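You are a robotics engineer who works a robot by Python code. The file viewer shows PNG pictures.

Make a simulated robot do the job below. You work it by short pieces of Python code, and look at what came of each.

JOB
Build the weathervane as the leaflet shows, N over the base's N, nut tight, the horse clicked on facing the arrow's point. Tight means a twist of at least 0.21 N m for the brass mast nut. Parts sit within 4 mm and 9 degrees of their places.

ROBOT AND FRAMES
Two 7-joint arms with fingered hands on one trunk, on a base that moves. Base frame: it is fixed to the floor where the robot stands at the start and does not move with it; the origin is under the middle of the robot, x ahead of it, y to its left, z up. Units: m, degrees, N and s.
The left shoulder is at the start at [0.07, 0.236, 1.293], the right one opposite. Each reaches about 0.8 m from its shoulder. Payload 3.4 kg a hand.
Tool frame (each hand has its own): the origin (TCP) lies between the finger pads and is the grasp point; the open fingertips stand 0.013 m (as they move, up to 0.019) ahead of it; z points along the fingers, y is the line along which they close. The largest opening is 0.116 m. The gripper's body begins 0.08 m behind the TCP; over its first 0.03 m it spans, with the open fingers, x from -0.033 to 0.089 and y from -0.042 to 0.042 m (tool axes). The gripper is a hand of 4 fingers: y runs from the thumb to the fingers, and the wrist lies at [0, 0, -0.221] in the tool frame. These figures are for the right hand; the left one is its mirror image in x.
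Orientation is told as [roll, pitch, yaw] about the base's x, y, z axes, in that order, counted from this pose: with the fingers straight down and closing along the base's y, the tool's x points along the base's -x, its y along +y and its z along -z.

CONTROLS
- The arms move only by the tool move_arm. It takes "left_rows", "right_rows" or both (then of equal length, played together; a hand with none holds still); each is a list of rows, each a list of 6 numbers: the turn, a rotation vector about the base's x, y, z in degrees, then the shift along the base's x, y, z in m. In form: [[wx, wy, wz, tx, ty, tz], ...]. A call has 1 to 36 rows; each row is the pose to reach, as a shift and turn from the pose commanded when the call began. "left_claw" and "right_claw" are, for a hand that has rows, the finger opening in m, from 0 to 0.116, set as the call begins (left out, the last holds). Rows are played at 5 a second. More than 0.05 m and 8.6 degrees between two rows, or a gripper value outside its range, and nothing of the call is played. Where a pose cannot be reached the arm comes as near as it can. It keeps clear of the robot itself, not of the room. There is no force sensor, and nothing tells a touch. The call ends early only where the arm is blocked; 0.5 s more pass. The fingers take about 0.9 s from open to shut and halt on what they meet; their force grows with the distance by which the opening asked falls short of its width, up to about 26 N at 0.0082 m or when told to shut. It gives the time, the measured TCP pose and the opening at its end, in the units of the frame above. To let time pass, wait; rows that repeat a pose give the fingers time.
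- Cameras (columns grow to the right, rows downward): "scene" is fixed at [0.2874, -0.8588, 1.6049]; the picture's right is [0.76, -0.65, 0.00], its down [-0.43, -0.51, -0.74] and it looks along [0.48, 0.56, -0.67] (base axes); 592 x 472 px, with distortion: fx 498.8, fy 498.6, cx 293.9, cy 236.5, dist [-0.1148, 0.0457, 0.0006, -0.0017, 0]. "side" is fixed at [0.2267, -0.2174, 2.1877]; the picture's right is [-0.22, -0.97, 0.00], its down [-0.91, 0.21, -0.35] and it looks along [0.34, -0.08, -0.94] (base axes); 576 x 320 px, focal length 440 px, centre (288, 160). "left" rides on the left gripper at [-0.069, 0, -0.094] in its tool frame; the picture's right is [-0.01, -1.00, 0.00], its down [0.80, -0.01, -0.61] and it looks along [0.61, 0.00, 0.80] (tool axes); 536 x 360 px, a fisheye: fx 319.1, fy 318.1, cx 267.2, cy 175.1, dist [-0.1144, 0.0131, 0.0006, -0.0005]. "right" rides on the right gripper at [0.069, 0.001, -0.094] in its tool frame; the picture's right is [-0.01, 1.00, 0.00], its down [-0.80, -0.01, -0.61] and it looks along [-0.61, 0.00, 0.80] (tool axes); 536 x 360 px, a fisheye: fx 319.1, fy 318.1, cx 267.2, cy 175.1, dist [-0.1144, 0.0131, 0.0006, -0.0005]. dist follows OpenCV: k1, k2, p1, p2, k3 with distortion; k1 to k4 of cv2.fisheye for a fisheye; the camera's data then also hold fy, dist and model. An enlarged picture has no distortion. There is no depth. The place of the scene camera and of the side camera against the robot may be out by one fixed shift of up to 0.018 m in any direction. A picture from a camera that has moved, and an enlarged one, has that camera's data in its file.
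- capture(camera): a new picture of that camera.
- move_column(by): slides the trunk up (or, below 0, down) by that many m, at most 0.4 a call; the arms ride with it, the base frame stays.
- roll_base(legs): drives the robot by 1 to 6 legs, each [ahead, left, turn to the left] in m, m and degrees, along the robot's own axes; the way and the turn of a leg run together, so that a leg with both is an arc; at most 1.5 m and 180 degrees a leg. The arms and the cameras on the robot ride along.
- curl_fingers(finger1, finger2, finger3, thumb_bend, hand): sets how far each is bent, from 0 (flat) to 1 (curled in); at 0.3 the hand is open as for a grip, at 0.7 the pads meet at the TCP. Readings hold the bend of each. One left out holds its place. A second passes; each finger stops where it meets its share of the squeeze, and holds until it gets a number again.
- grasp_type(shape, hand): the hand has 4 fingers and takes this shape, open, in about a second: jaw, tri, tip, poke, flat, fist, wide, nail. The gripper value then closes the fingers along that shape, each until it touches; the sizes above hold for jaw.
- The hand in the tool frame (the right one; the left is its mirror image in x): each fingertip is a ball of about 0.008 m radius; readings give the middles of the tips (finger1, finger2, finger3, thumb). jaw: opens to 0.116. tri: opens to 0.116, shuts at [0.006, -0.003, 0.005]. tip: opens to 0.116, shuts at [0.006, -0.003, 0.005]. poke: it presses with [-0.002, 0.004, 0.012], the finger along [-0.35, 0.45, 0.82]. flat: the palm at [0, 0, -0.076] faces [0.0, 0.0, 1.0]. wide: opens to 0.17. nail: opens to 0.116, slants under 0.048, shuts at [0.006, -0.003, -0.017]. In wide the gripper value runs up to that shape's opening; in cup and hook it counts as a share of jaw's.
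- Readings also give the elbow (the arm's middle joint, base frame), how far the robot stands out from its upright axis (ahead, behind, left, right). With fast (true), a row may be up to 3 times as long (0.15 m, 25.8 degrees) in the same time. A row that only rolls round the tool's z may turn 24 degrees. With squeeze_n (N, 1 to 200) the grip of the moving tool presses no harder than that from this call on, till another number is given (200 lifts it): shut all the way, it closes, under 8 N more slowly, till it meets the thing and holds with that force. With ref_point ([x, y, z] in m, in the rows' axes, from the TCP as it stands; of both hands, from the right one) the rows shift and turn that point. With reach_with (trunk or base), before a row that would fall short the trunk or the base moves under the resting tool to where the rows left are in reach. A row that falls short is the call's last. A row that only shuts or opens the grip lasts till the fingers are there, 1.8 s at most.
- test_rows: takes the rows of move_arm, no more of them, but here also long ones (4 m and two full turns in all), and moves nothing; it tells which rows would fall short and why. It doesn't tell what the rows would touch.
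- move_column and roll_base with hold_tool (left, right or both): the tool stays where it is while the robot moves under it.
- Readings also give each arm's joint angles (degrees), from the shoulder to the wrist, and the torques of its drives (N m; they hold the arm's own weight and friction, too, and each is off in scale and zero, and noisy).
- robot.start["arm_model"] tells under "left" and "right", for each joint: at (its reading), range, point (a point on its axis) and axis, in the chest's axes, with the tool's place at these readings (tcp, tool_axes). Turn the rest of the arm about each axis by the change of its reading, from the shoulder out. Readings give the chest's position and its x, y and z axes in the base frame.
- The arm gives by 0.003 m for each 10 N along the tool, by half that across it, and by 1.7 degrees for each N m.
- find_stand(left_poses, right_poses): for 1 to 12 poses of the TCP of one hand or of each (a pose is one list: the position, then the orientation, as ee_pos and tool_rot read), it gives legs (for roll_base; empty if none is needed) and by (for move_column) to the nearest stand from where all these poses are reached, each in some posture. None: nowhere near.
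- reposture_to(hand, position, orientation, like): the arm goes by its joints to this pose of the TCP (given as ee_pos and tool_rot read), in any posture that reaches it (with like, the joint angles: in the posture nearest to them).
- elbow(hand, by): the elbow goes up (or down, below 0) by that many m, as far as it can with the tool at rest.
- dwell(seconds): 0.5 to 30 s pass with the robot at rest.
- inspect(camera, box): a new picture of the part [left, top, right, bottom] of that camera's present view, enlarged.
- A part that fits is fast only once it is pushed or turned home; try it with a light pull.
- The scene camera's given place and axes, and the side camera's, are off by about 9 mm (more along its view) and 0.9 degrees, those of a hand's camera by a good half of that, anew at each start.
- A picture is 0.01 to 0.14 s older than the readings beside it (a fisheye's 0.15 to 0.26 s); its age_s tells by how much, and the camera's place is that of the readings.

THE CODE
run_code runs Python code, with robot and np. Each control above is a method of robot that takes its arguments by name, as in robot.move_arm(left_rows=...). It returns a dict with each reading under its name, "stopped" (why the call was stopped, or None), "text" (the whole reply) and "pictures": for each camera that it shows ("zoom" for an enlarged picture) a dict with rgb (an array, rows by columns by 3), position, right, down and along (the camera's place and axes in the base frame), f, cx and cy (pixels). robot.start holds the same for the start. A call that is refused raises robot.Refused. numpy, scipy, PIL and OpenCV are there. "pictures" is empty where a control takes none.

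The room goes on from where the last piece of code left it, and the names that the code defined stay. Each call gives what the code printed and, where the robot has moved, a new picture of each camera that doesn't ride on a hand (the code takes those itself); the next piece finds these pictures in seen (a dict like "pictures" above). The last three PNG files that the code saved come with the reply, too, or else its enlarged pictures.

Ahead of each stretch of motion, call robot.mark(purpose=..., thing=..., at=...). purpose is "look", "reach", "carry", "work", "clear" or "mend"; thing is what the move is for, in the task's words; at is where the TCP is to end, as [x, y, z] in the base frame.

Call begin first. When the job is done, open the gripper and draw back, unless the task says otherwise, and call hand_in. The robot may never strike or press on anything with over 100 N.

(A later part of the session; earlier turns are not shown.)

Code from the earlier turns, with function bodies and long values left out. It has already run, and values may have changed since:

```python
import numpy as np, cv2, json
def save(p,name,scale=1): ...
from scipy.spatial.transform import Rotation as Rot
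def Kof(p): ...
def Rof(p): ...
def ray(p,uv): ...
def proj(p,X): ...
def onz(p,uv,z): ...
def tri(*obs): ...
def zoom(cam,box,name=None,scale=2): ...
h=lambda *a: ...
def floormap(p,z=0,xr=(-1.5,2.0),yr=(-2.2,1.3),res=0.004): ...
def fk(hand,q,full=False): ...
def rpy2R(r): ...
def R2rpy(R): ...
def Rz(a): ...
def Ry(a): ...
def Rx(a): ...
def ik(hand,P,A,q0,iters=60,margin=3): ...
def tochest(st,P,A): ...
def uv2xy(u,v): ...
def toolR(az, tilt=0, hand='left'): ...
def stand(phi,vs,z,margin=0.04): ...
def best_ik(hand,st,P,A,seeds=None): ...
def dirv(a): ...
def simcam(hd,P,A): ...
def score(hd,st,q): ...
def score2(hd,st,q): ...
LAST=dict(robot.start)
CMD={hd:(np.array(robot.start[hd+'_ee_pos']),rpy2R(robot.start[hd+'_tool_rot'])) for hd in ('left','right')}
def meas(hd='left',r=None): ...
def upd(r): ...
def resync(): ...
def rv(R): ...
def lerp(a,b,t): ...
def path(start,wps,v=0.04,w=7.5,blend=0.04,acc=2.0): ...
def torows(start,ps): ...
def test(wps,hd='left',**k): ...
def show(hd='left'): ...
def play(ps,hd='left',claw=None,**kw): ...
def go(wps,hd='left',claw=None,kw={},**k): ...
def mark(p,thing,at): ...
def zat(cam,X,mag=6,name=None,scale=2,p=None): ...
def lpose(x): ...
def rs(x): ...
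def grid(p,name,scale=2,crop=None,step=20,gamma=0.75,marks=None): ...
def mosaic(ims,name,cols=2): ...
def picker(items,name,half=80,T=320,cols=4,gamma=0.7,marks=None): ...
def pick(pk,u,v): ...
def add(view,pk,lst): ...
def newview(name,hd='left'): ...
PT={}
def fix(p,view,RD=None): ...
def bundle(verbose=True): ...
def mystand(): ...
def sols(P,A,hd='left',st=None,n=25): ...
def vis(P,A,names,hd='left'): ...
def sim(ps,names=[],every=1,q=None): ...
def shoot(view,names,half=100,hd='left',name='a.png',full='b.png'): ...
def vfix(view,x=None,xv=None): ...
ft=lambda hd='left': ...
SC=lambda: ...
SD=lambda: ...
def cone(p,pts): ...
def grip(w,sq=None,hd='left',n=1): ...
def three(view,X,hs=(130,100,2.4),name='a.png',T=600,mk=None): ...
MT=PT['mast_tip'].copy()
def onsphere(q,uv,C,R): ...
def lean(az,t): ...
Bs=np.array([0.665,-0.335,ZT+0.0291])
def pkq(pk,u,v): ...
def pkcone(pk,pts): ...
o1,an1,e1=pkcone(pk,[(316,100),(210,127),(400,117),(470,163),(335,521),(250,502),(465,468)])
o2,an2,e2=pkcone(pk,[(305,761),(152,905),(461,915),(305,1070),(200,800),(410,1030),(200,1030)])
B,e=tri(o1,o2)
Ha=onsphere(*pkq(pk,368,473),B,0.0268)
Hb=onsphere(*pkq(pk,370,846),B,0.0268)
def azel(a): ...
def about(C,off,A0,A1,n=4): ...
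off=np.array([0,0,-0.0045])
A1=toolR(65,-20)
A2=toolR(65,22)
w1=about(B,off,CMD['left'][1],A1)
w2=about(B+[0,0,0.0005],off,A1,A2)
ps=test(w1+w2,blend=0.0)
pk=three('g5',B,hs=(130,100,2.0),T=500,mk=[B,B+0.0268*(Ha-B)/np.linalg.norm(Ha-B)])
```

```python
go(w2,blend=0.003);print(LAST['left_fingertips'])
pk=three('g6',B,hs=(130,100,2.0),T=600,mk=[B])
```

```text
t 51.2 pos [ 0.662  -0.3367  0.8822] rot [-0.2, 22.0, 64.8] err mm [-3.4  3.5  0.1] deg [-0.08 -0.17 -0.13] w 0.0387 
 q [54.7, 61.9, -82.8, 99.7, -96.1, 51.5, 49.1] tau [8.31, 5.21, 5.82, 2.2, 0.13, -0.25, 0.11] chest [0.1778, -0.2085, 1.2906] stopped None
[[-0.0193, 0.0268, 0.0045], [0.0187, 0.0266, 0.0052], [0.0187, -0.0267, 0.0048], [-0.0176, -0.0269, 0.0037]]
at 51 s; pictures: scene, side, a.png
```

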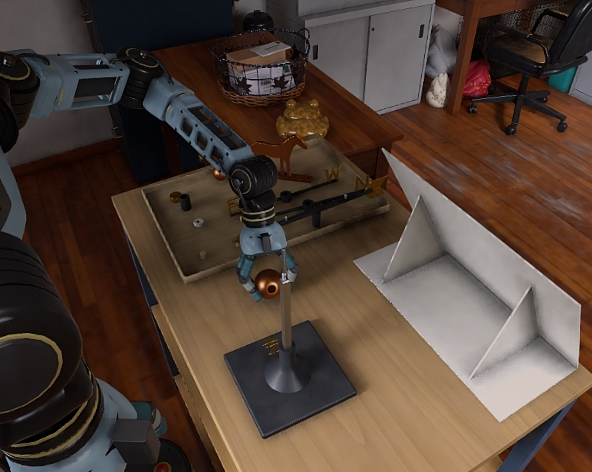

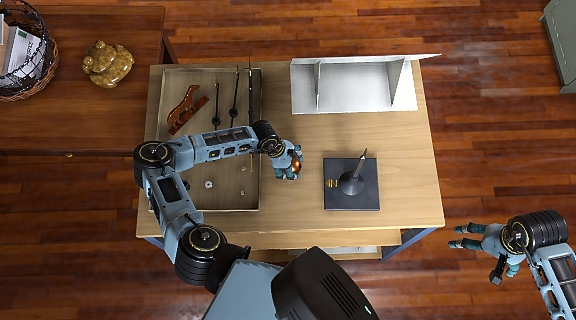

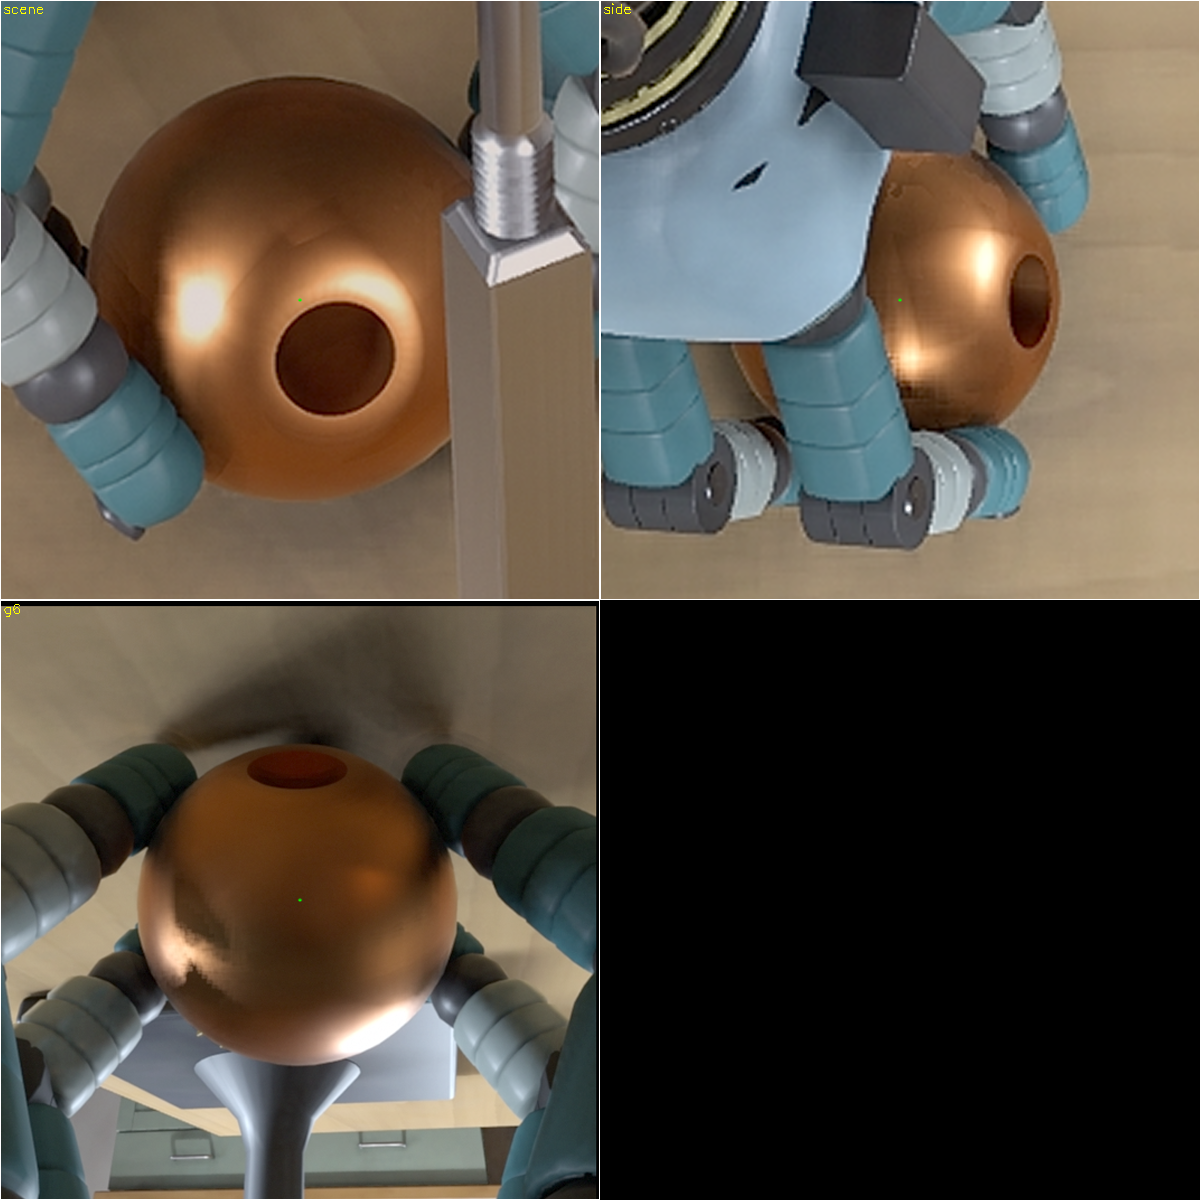

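```python
o1,an1,e1=pkcone(pk,[(300,76),(150,143),(450,140),(88,270),(300,500),(420,465),(215,483)])
o2,an2,e2=pkcone(pk,[(138,900),(457,900),(297,1065),(200,1033),(400,1030),(230,762),(370,765)])
B,e=tri(o1,o2);Ha,e3=tri(pkq(pk,335,358),pkq(pk,1029,301));Hb=onsphere(*pkq(pk,297,768),B,0.0268)
print(B,e,e1,e2,azel(Ha-B),azel(B-Hb),'in tool',CMD['left'][1].T@(B-CMD['left'][0]))
dz=max(0,B[2]-0.8858-0.0003);P,A=CMD['left']
if dz>0.0005: go([(P-[0,0,dz],A)]);B=B-[0,0,dz]
grip(0.052)
pk=three('g7',B,hs=(130,100,2.0),T=600,mk=[B])
```

```text
[ 0.6664 -0.3381  0.8874] [0.0002763418231401932, 0.00027634182314017824] 0.028018706981860042 0.18152064633572706 (245.4, 24.9) (246.3, 31.5) in tool [-0.0001 -0.     -0.0057]
t 51.8 pos [ 0.662  -0.3366  0.8817] rot [-0.1, 22.0, 64.8] err mm [-3.4  3.6  0.8] deg [-0.04 -0.08 -0.16] w 0.0387 
 q [54.7, 61.9, -82.9, 99.6, -96.1, 51.5, 49.1] tau [8.62, 4.11, 5.42, 1.65, 0.13, -0.1, 0.08] chest [0.1777, -0.2084, 1.2907] stopped None
t 52.8 pos [ 0.6629 -0.3364  0.8812] rot [-0.2, 22.0, 64.8] err mm [-2.5  3.8  0.3] deg [-0.08 -0.17 -0.13] w 0.0511 
 q [54.6, 61.9, -82.9, 99.8, -96.3, 51.4, 49.2] tau [7.72, 5.16, 5.03, 2.0, 0.07, -0.09, 0.12] chest [0.1776, -0.2084, 1.2906] stopped None
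[[-0.0196, 0.0344, 0.0051], [0.0192, 0.0338, 0.005], [0.0187, -0.0325, 0.005], [-0.0192, -0.0338, 0.0043]] [0.52, 0.52, 0.52, 0.52]
at 53 s; pictures: scene, side, a.png
```

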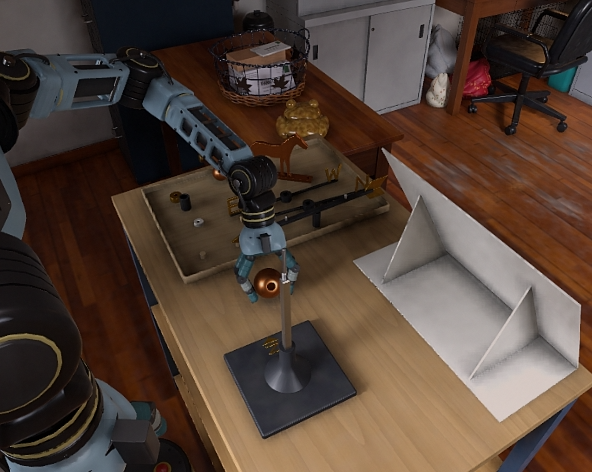

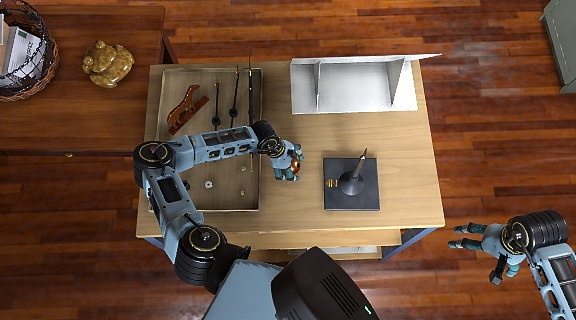

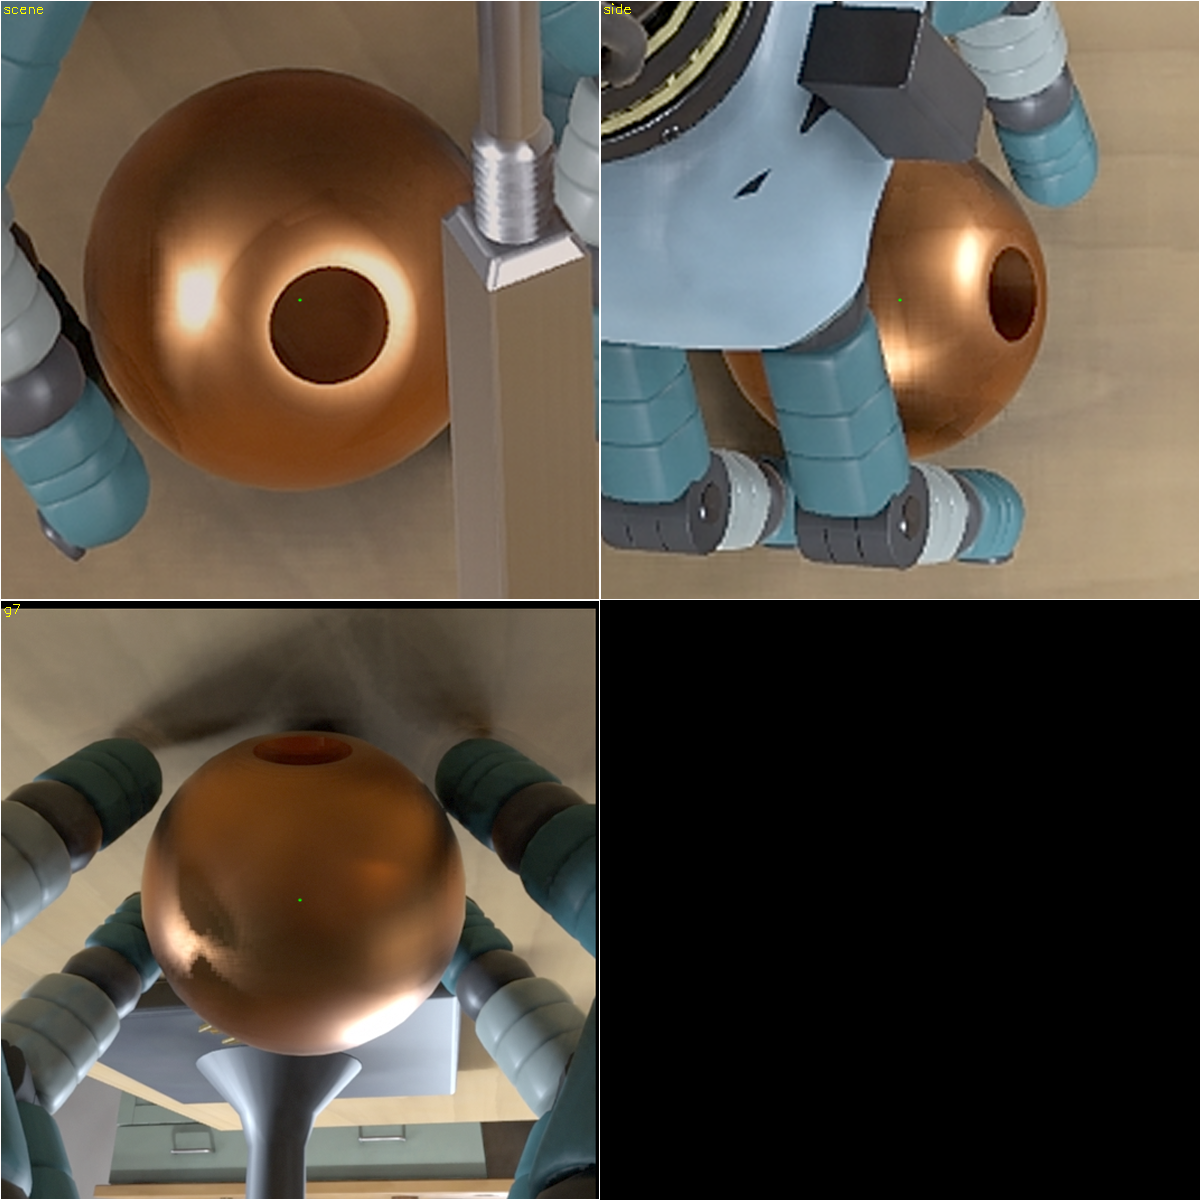

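```python
o1,an1,e1=pkcone(pk,[(295,68),(145,136),(450,138),(84,275),(295,491),(420,453),(150,435)])
o2,an2,e2=pkcone(pk,[(141,893),(466,893),(303,1055),(200,1018),(405,1020),(230,750),(378,751)])
B,e=tri(o1,o2);Ha,e3=tri(pkq(pk,328,325),pkq(pk,1012,294));Hb=onsphere(*pkq(pk,302,749),B,0.0268)
print(B,e,e1,e2,azel(Ha-B),azel(B-Hb),azel(Ha-Hb),'in tool',CMD['left'][1].T@(B-CMD['left'][0]))
az_,el_=azel(Ha-Hb)
off=np.array([0,0,-0.0065]);A3=toolR(az_-180,-(90-el_-42));print(90-el_-42)
w3=about(B,off,CMD['left'][1],A3)
go(w3,blend=0.003)
grip(0.034,12)
pk=three('g8',B,hs=(130,100,2.0),T=500,mk=[B,Ha])
```

```text
[ 0.6683 -0.3354  0.8864] [0.0002699084020276682, 0.0002699084020276105] 0.025773423152782193 0.12631396603976164 (243.5, 33.5) (245.5, 33.8) (244.5, 33.7) in tool [-0.0031 -0.0005 -0.0072]
14.299999999999997
t 55.9 pos [ 0.666  -0.3317  0.8804] rot [0.0, -14.5, 64.9] err mm [-2.9  2.2  0.3] deg [ 0.18 -0.09  0.4 ] w 0.0517 
 q [66.4, 40.6, -93.7, 91.2, -114.0, 85.4, 71.2] tau [10.26, 2.71, 5.15, 1.37, -0.17, 0.22, 0.09] chest [0.1758, -0.2086, 1.2921] stopped None
t 57.4 pos [ 0.6661 -0.3316  0.8799] rot [0.0, -14.5, 64.9] err mm [-2.8  2.3 -0.2] deg [ 0.18 -0.09  0.4 ] w 0.037 
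 q [66.4, 40.6, -93.7, 91.2, -114.0, 85.4, 71.2] tau [11.01, 2.12, 5.37, 1.54, -0.2, 0.34, 0.12] chest [0.176, -0.2087, 1.2921] stopped None
[[-0.0191, 0.023, 0.004], [0.0188, 0.024, 0.0036], [0.0185, -0.0252, 0.0041], [-0.0177, -0.0262, 0.0036]] [0.6, 0.59, 0.59, 0.57]
at 57 s; pictures: scene, side, a.png
```

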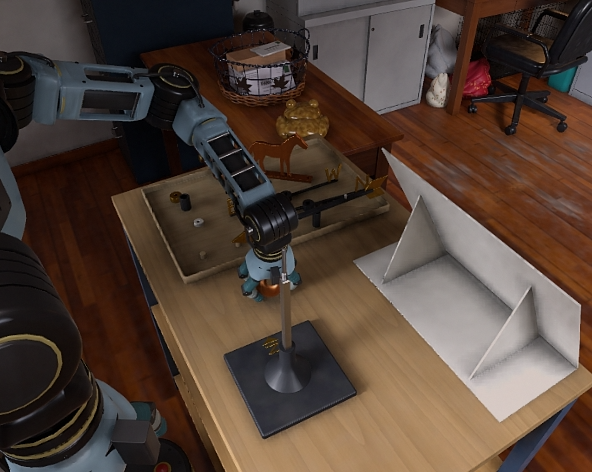

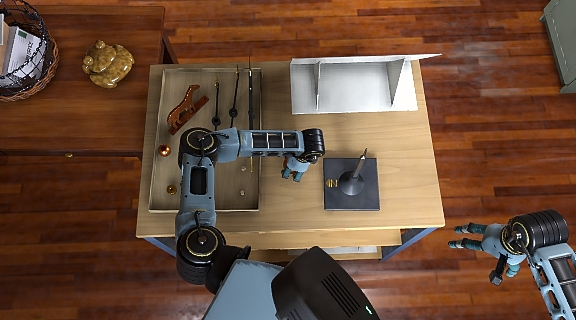

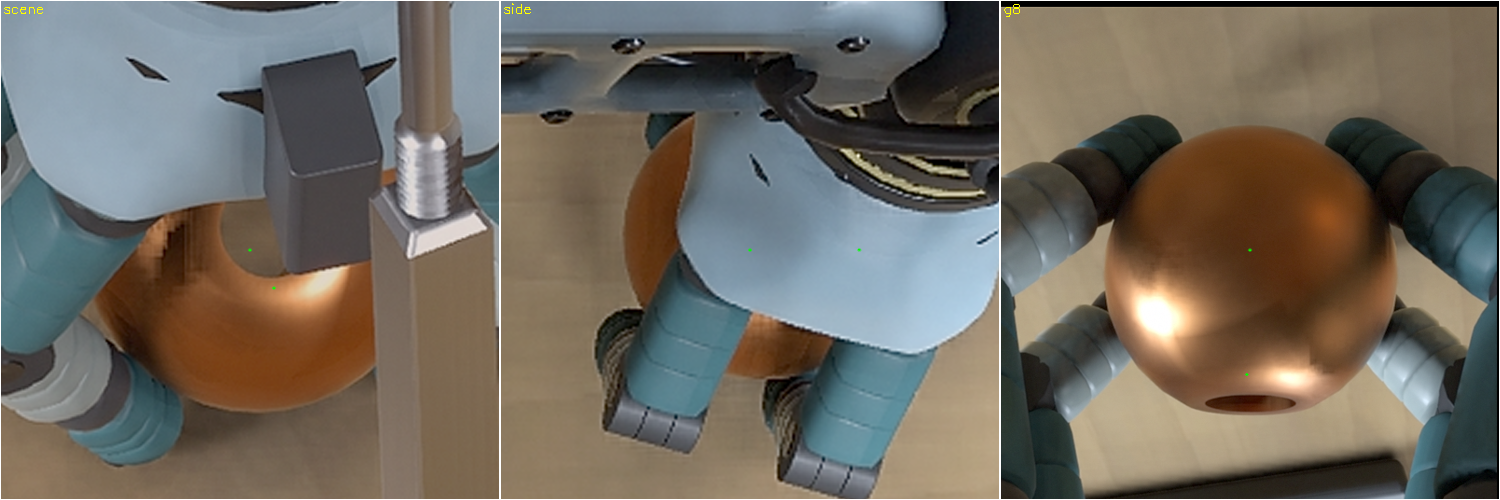

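```python
o1,an1,e1=pkcone(pk,[(275,411),(180,389),(110,320),(370,379),(220,405)])
o2,an2,e2=pkcone(pk,[(1105,275),(1396,275),(1250,126),(1150,163),(1350,163),(1140,365),(1355,372)])
B,e=tri(o1,o2);Ha=onsphere(*pkq(pk,1250,403),B,0.0268);P,A=CMD['left']
print(B,e,e1,e2,np.linalg.norm(B-o2[0]['position'])*np.sin(an2),azel(Ha-B),azel(SC()['position']-B),'in tool',A.T@(B-P))
ax=(Ha-B)/np.linalg.norm(Ha-B);at_=A.T@ax;bt=A.T@(B-P);print(at_,np.degrees(np.arccos(-at_[2])))
def upright(at,az):
    """tool axes that stand the tool-frame direction at upright, camera toward az"""
    A0=toolR(az,0);v=A0@at;c=np.cross(v,[0,0,1]);return Rot.from_rotvec(c/np.linalg.norm(c)*np.arctan2(np.linalg.norm(c),v[2])).as_matrix()@A0
Au=upright(at_,72)
Cu=B+[-0.012,-0.02,0.06]
mark('carry','large ball',Cu-Au@bt)
go([(P+[0,0,0.015],A,0.01,0.01),(Cu-Au@bt,Au,0.02)],w=6);print(LAST['left_fingertips'])
pk=three('g9',Cu,hs=(130,100,2.0),T=600,mk=[Cu,Cu+[0,0,0.0268]])
```

```text
[ 0.6691 -0.3375  0.8925] [0.001317034742668623, 0.001317034742668501] 0.0006540824428749037 0.3227115378298073 0.0306158361231968 (241.1, 41.8) (234.6, 47.2) in tool [ 0.0001 -0.0017 -0.0127]
[ 0.5563  0.0444 -0.8298] 33.9219499904257
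t 60.3 pos [ 0.6496 -0.3621  0.9419] rot [3.1, 33.7, 72.9] err mm [-3.2  1.4 -0. ] deg [ 0.1  -0.   -0.05] w 0.0337 
 q [54.0, 67.5, -77.4, 106.3, -85.6, 46.6, 51.0] tau [7.89, 5.31, 6.42, 1.73, 0.27, -0.32, 0.07] chest [0.1767, -0.2078, 1.2923] stopped None
[[-0.0192, 0.0238, 0.0039], [0.0189, 0.024, 0.0056], [0.0198, -0.0245, 0.0042], [-0.0181, -0.0245, 0.005]]
at 60 s; pictures: scene, side, a.png
```

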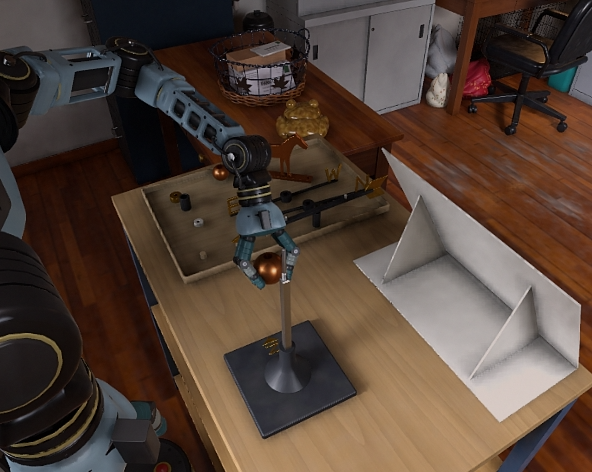

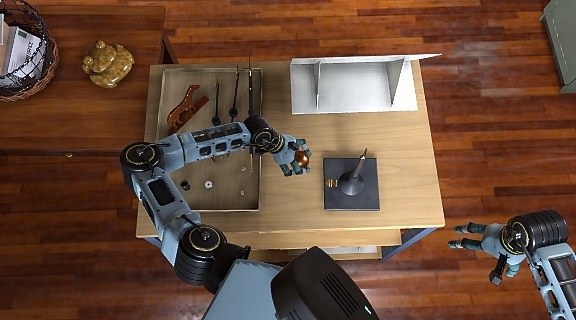

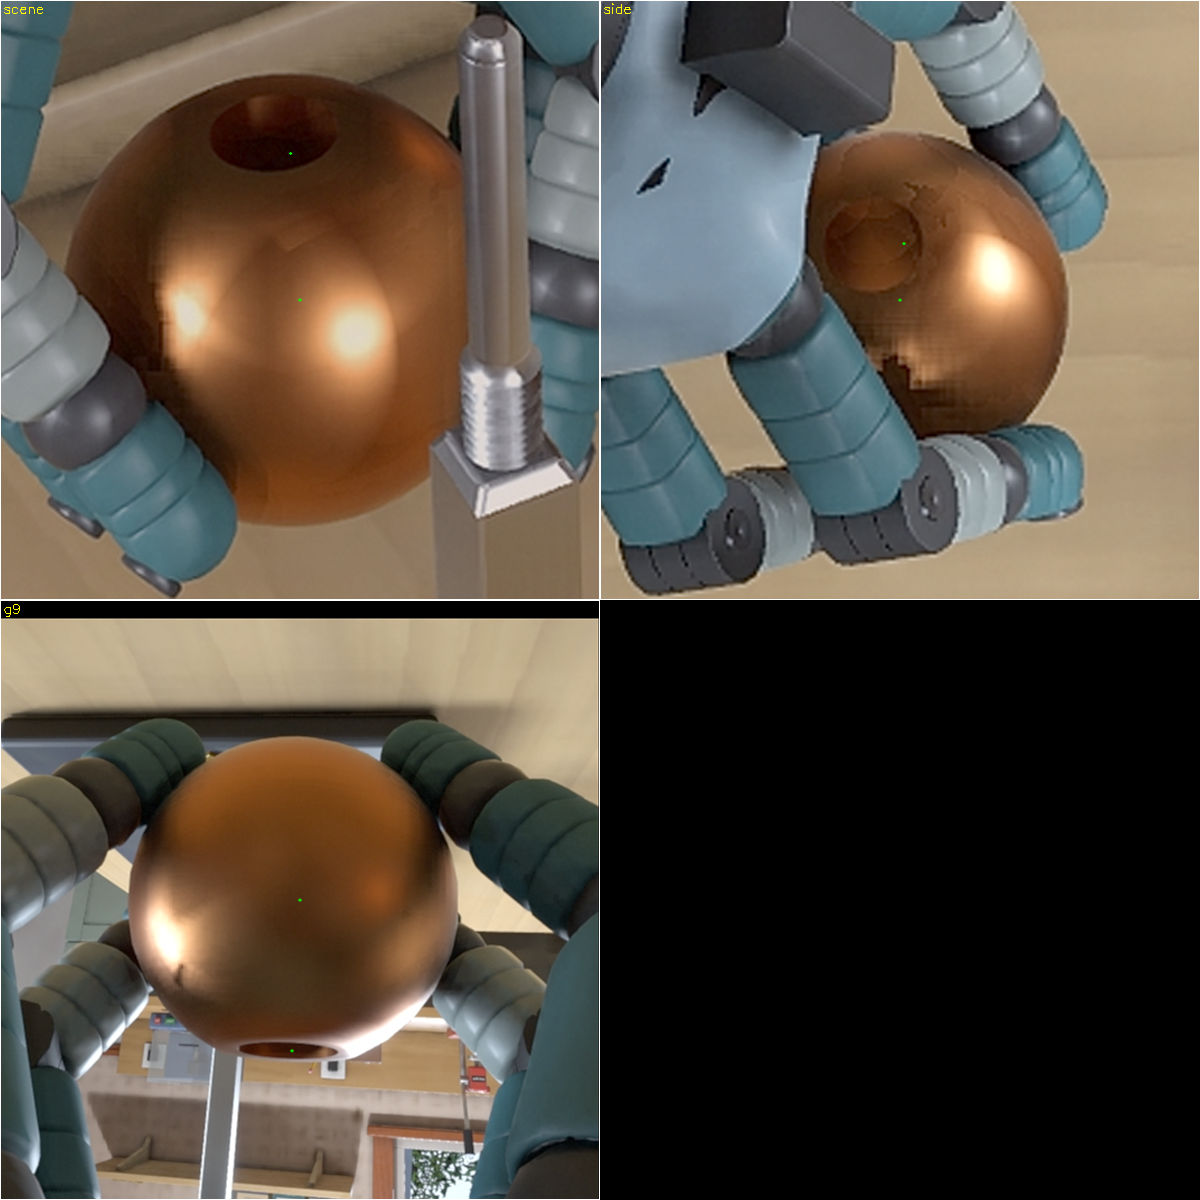

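```python
o1,an1,e1=pkcone(pk,[(295,74),(130,140),(450,137),(70,260),(295,526),(420,488),(240,518)])
o2,an2,e2=pkcone(pk,[(129,895),(457,895),(293,736),(180,782),(408,782),(165,998),(420,1000)])
o3,an3,e3=pkcone(pk,[(1068,297),(900,131),(1020,182),(1035,405),(830,150)])
B,e=tri(o1,o2,o3);Ha,e4=tri(pkq(pk,273,133),pkq(pk,874,245),pkq(pk,288,1050));P,A=CMD['left']
print(B,e,e1,e2,e3,e4,azel(Ha-B),np.linalg.norm(Ha-B),'in tool',A.T@(B-P))
ax=(Ha-B)/np.linalg.norm(Ha-B);at_=A.T@ax;bt=A.T@(B-P);print(at_,np.degrees(np.arccos(-at_[2])))
Xk=P+A@[0.04,0,-0.095]
zs=zat('scene',Xk,p=SC());zd=zat('side',Xk,p=SD())
pk=picker([('scene',zs,proj(fix(zs,'scene'),Xk),130),('side',zd,proj(fix(zd,'side'),Xk),110)],'b.png',T=600,cols=2,gamma=0.6)
```

```text
[ 0.6565 -0.357   0.9521] [0.0003206398593129883, 0.0006004064737108752, 0.0006271562569108868] 0.02819828979551975 0.20451705726726033 0.0237937472144667 [0.0002134232258006615, 0.0001365377058596544, 0.0001599901729842324] (70.7, 80.5) 0.027299582746387316 in tool [-0.0004 -0.001  -0.0126]
[ 0.4118  0.0423 -0.9103] 24.451428967028814
at 60 s; pictures: b.png
```

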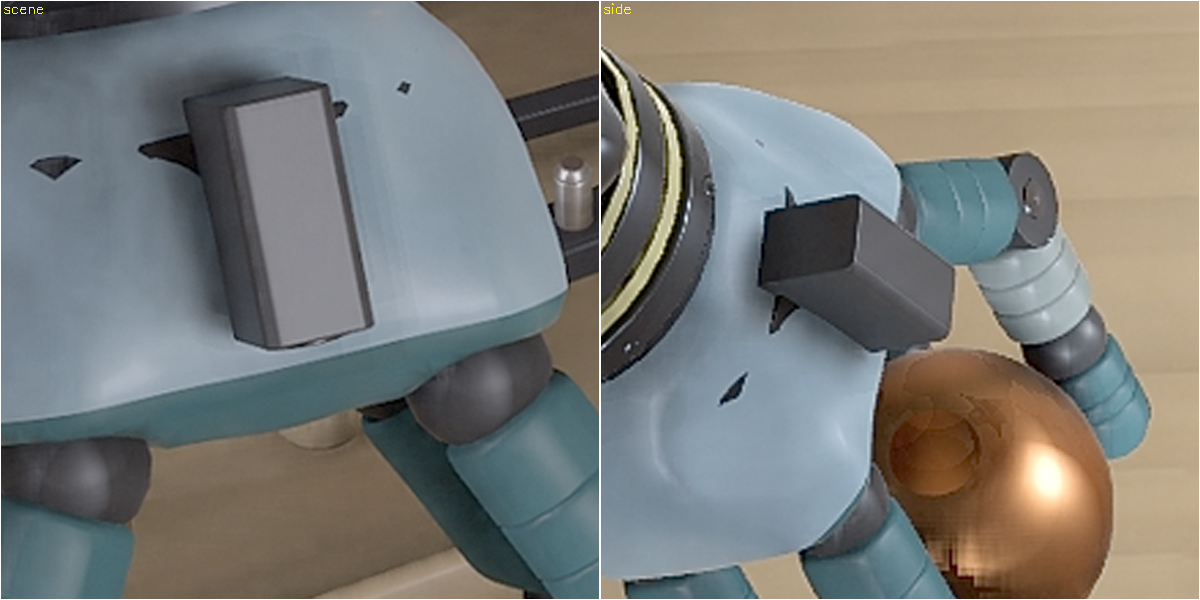

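```python
for a_,b_ in [((229,108),(855,262)),((272,345),(947,335)),((328,85),(860,196)),((371,323),(953,268))]:
    X,e=tri(pkq(pk,*a_),pkq(pk,*b_));print(A.T@(X-P),np.round(e,4))
Am=upright(at_,72);Ct=MT+[0,0,0.0268+0.008];top=Ct-Am@bt
wps=[(np.array([0.625,-0.40,1.14]),Am,0.035,0.06),(top+[0.012,0.03,0.012],Am,0.03,0.025),(top,Am,0.015)]
ps=test(wps,acc=3)
mark('carry','large ball',top)
play(ps);print(LAST['left_fingertips'])
pk=three('L5',MT+[0,0,0.025],hs=(200,110,1.7),mk=[MT,Ct,Ct+[0,0,0.0268]])
```

```text
[ 0.0484  0.0061 -0.1211] [0.0002 0.0002]
[ 0.0479  0.0065 -0.0914] [0.0001 0.0001]
[ 0.0479 -0.0065 -0.1211] [0.0001 0.0001]
[ 0.0476 -0.0063 -0.0913] [0. 0.]
15 rows: every row is in reach
left fingertips at the last pose, as now bent (base frame): [[0.551, -0.484, 1.172], [0.54, -0.518, 1.187], [0.586, -0.533, 1.186], [0.597, -0.501, 1.169]]
t 64.5 pos [ 0.5687 -0.5072  1.1827] rot [2.6, 24.4, 72.5] err mm [-3.5  2.6  0.5] deg [-0.1  -0.03 -0.05] w 0.0325 
 q [88.8, 34.4, -71.6, 98.1, -84.9, 83.4, 87.2] tau [11.96, 1.4, 6.68, 0.54, 0.01, -0.28, 0.16] chest [0.1763, -0.2097, 1.2879] stopped None
[[-0.0186, 0.0243, 0.0054], [0.0189, 0.024, 0.0056], [0.0198, -0.0245, 0.0042], [-0.0181, -0.0245, 0.005]]
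at 65 s; pictures: scene, side, a.png
```

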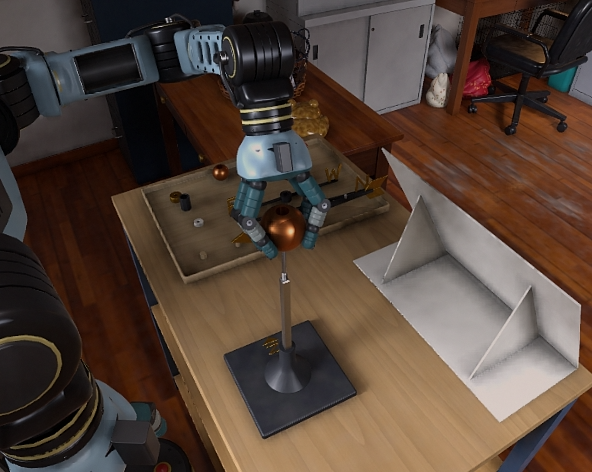

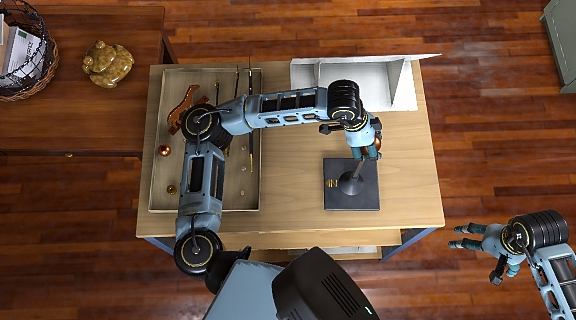

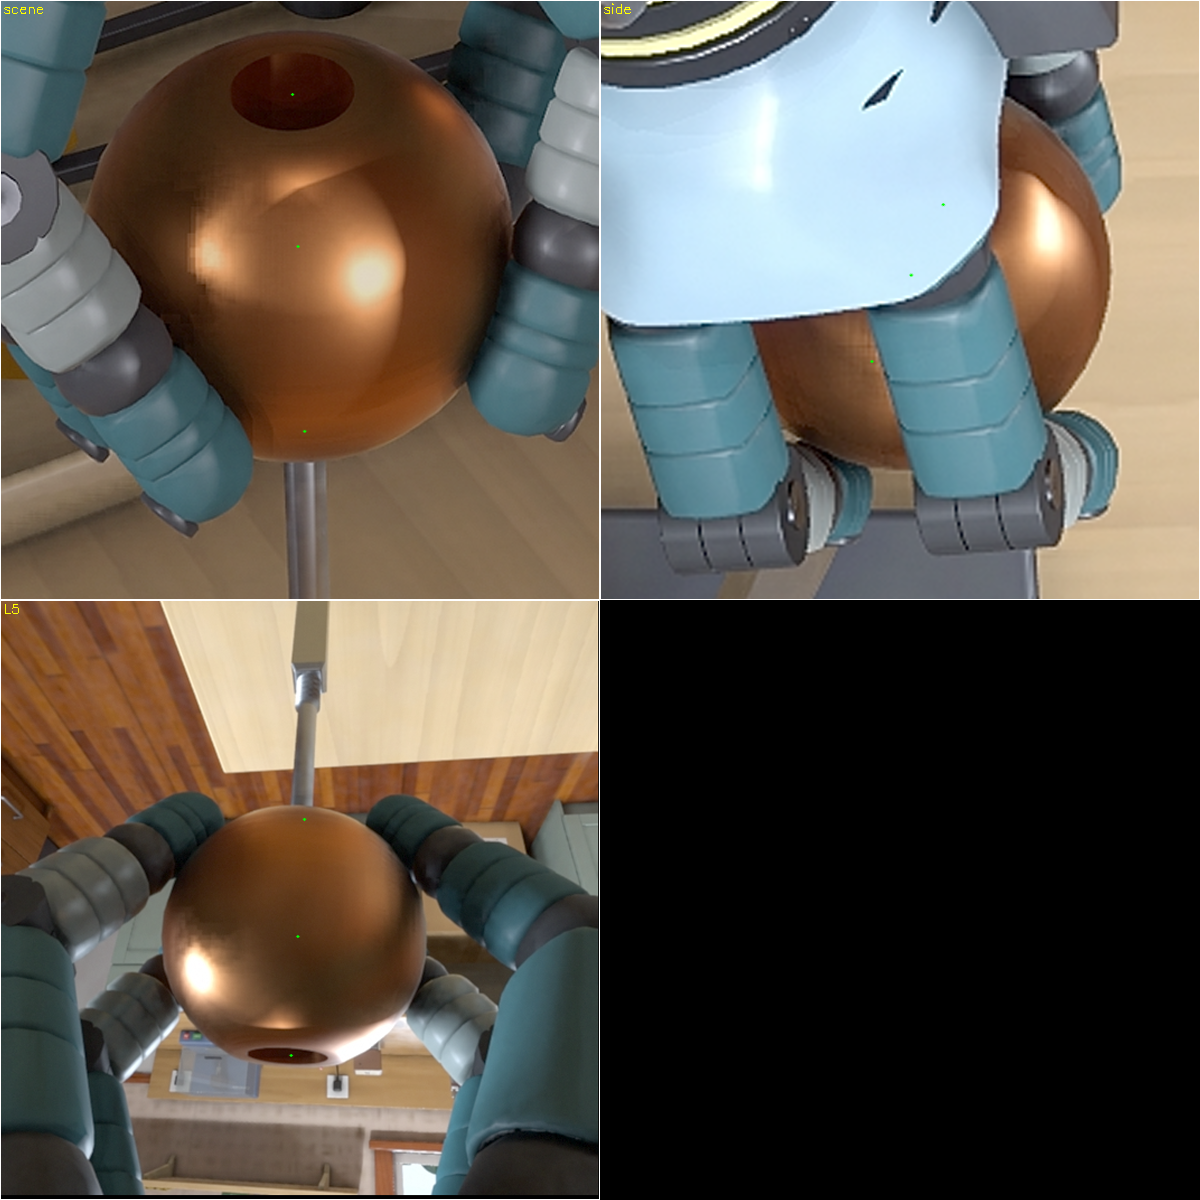

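```python
C1=np.r_[MT[:2],1.110]
mark('carry','large ball',np.r_[MT[:2],0.974]-Am@bt)
go([(np.r_[MT[:2],1.138]-Am@bt,Am,0.018,0),(C1-Am@bt,Am,0.007)]);print(LAST['left_fingertips'])
pk=three('tmp',C1+[0,0,0.01],hs=(200,110,1.7),T=500,mk=[MT,C1,C1+[0,0,0.0268]])
```

```text
t 66.9 pos [ 0.5691 -0.5062  1.0992] rot [2.6, 24.3, 72.4] err mm [-3.1  3.6  0.5] deg [-0.   -0.06 -0.15] w 0.0325 
 q [80.5, 36.7, -76.3, 101.4, -92.1, 75.0, 86.1] tau [11.34, 1.71, 6.56, 1.05, -0.04, -0.31, 0.11] chest [0.1762, -0.2098, 1.2879] stopped None
[[-0.0186, 0.0243, 0.0054], [0.0189, 0.024, 0.0056], [0.0198, -0.0245, 0.0042], [-0.0181, -0.0245, 0.005]]
at 67 s; pictures: scene, side, a.png
```

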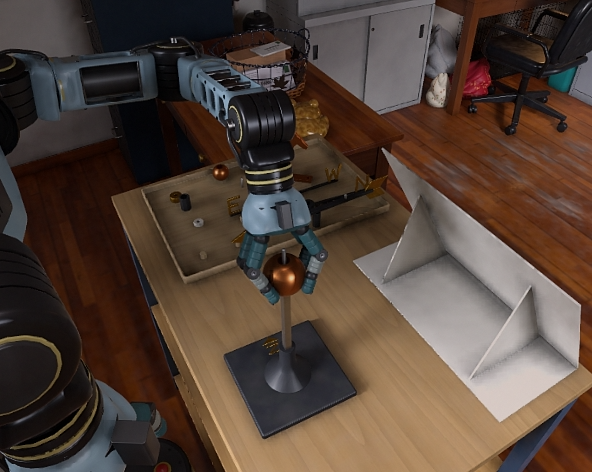

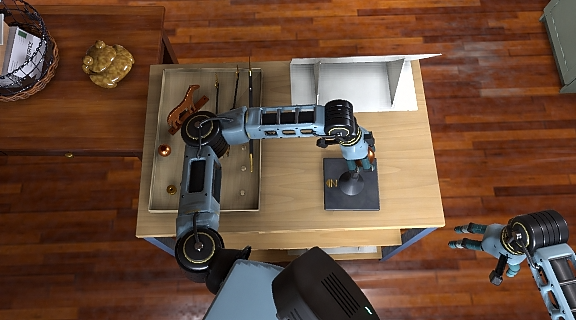

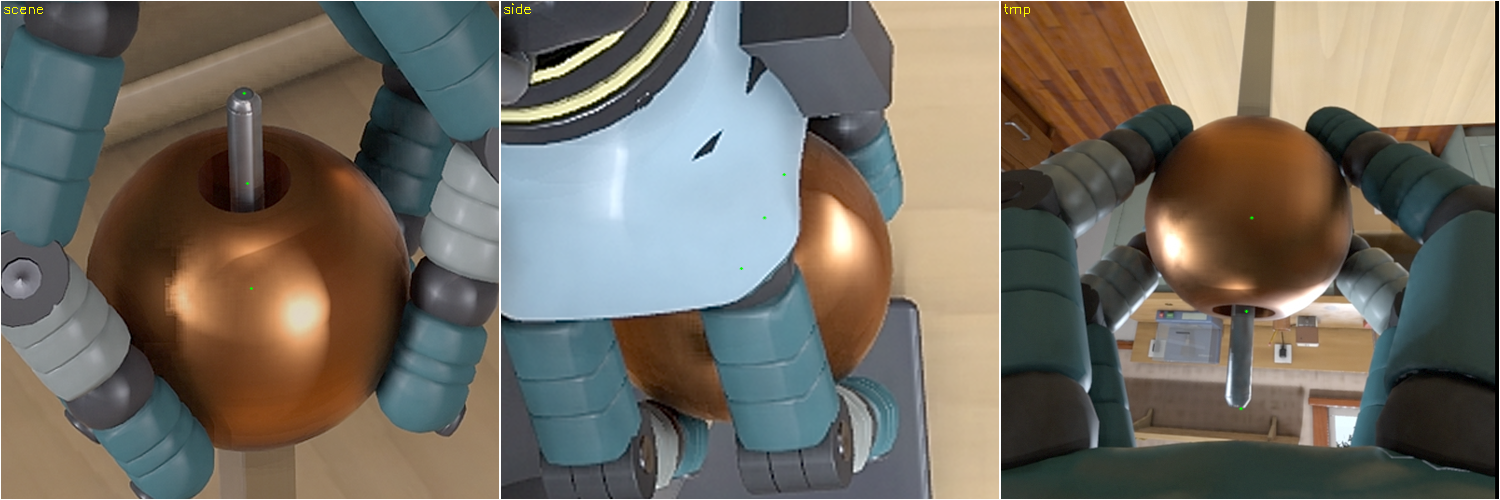

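```python
Am2=toolR(72,43)
C2=np.r_[MT[:2],1.100];C3=np.r_[MT[:2],1.075]
w=[(lerp((C1,Am),(C2,Am2),t)) for t in(0.33,0.66,1)];w=[(c-a@bt,a) for c,a in w]+[(C3-Am2@bt,Am2,0.01)]
go(w,w=4.5,blend=0.004);print(LAST['left_fingertips'])
pk=three('tmp',C3+[0,0,0.035],hs=(260,130,1.5),T=500,mk=[MT,C3,C3+[0,0,0.0268]])
```

```text
t 69.2 pos [ 0.5682 -0.5109  1.0665] rot [0.1, 43.1, 72.1] err mm [-3.5  2.2  0.4] deg [-0.07  0.1   0.03] w 0.0334 
 q [67.5, 47.9, -75.2, 110.6, -99.2, 50.3, 81.7] tau [9.94, 1.45, 6.5, 1.71, -0.06, -0.63, 0.14] chest [0.1757, -0.2084, 1.2913] stopped None
[[-0.0189, 0.0258, 0.0044], [0.0189, 0.024, 0.0056], [0.0194, -0.0239, 0.0046], [-0.0185, -0.0244, 0.0048]]
at 69 s; pictures: scene, side, a.png
```

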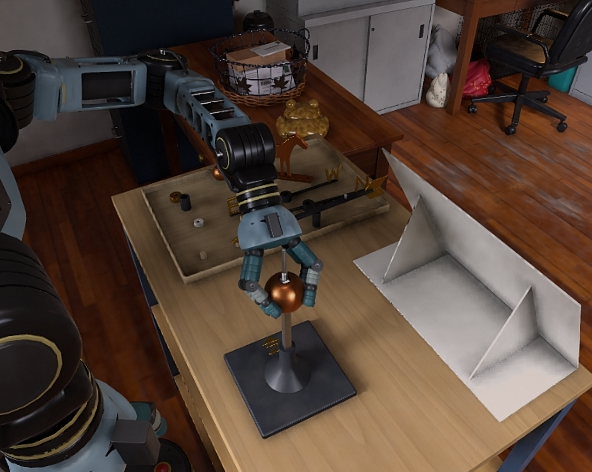

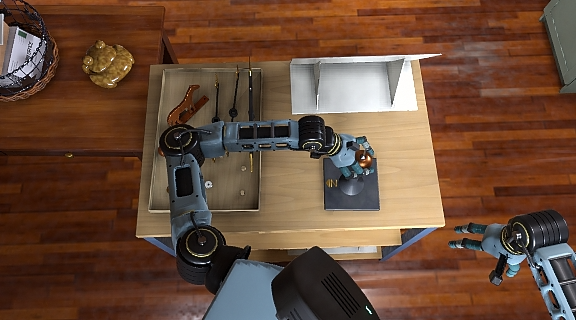

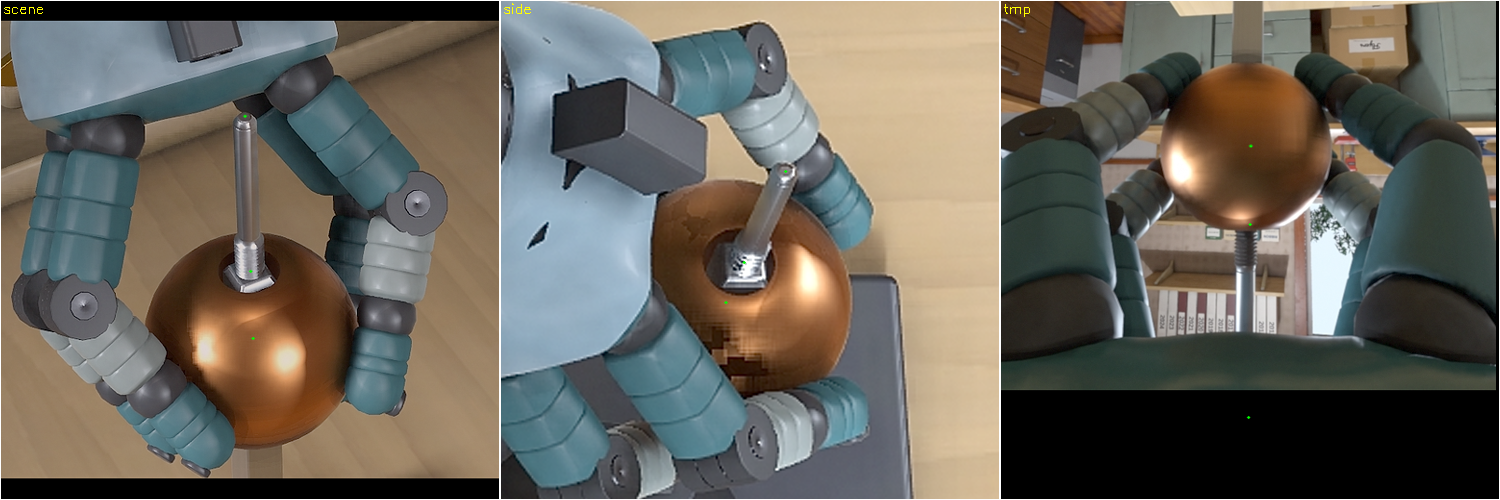

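```python
C4=np.r_[MT[:2],0.9738]
mark('carry','large ball',C4-Am2@bt)
go([(C4+[0,0,0.012]-Am2@bt,Am2,0.025,0),(C4-Am2@bt,Am2,0.008)]);print(LAST['left_fingertips'])
pk=three('tmp',C4,hs=(200,130,1.5),T=400,mk=[C4,C4+[0,0,0.0268]],name='c.png')
names=['smallball_top','nut_top','sleeve_top','washer_top','EWhub','NShub','apin1','apin2','hhole1','hhole2','pin_top','atip']
def survey(names,hs=75,hd_=60):
    a=[];b=[]
    for k in names:
        z=zat('scene',PT[k],p=SC());a.append((k,z,proj(fix(z,'scene'),PT[k]),hs));z=zat('side',PT[k],p=SD());b.append((k,z,proj(fix(z,'side'),PT[k]),hd_))
    return picker(a,'a.png'),picker(b,'b.png')
pkS,pkD=survey(names)
```

```text
t 71.3 pos [ 0.5688 -0.5095  0.9651] rot [0.0, 43.1, 72.1] err mm [-2.9  3.6  0.2] deg [-0.1   0.03  0.1 ] w 0.0333 
 q [57.4, 45.0, -79.7, 103.0, -105.5, 40.1, 75.7] tau [8.92, 2.1, 5.3, 2.2, 0.01, -0.28, 0.07] chest [0.1753, -0.2084, 1.2913] stopped None
[[-0.0189, 0.0258, 0.0044], [0.0189, 0.024, 0.0056], [0.0185, -0.0252, 0.0046], [-0.0185, -0.0244, 0.0048]]
at 71 s; pictures: scene, side, c.png, a.png, b.png
```

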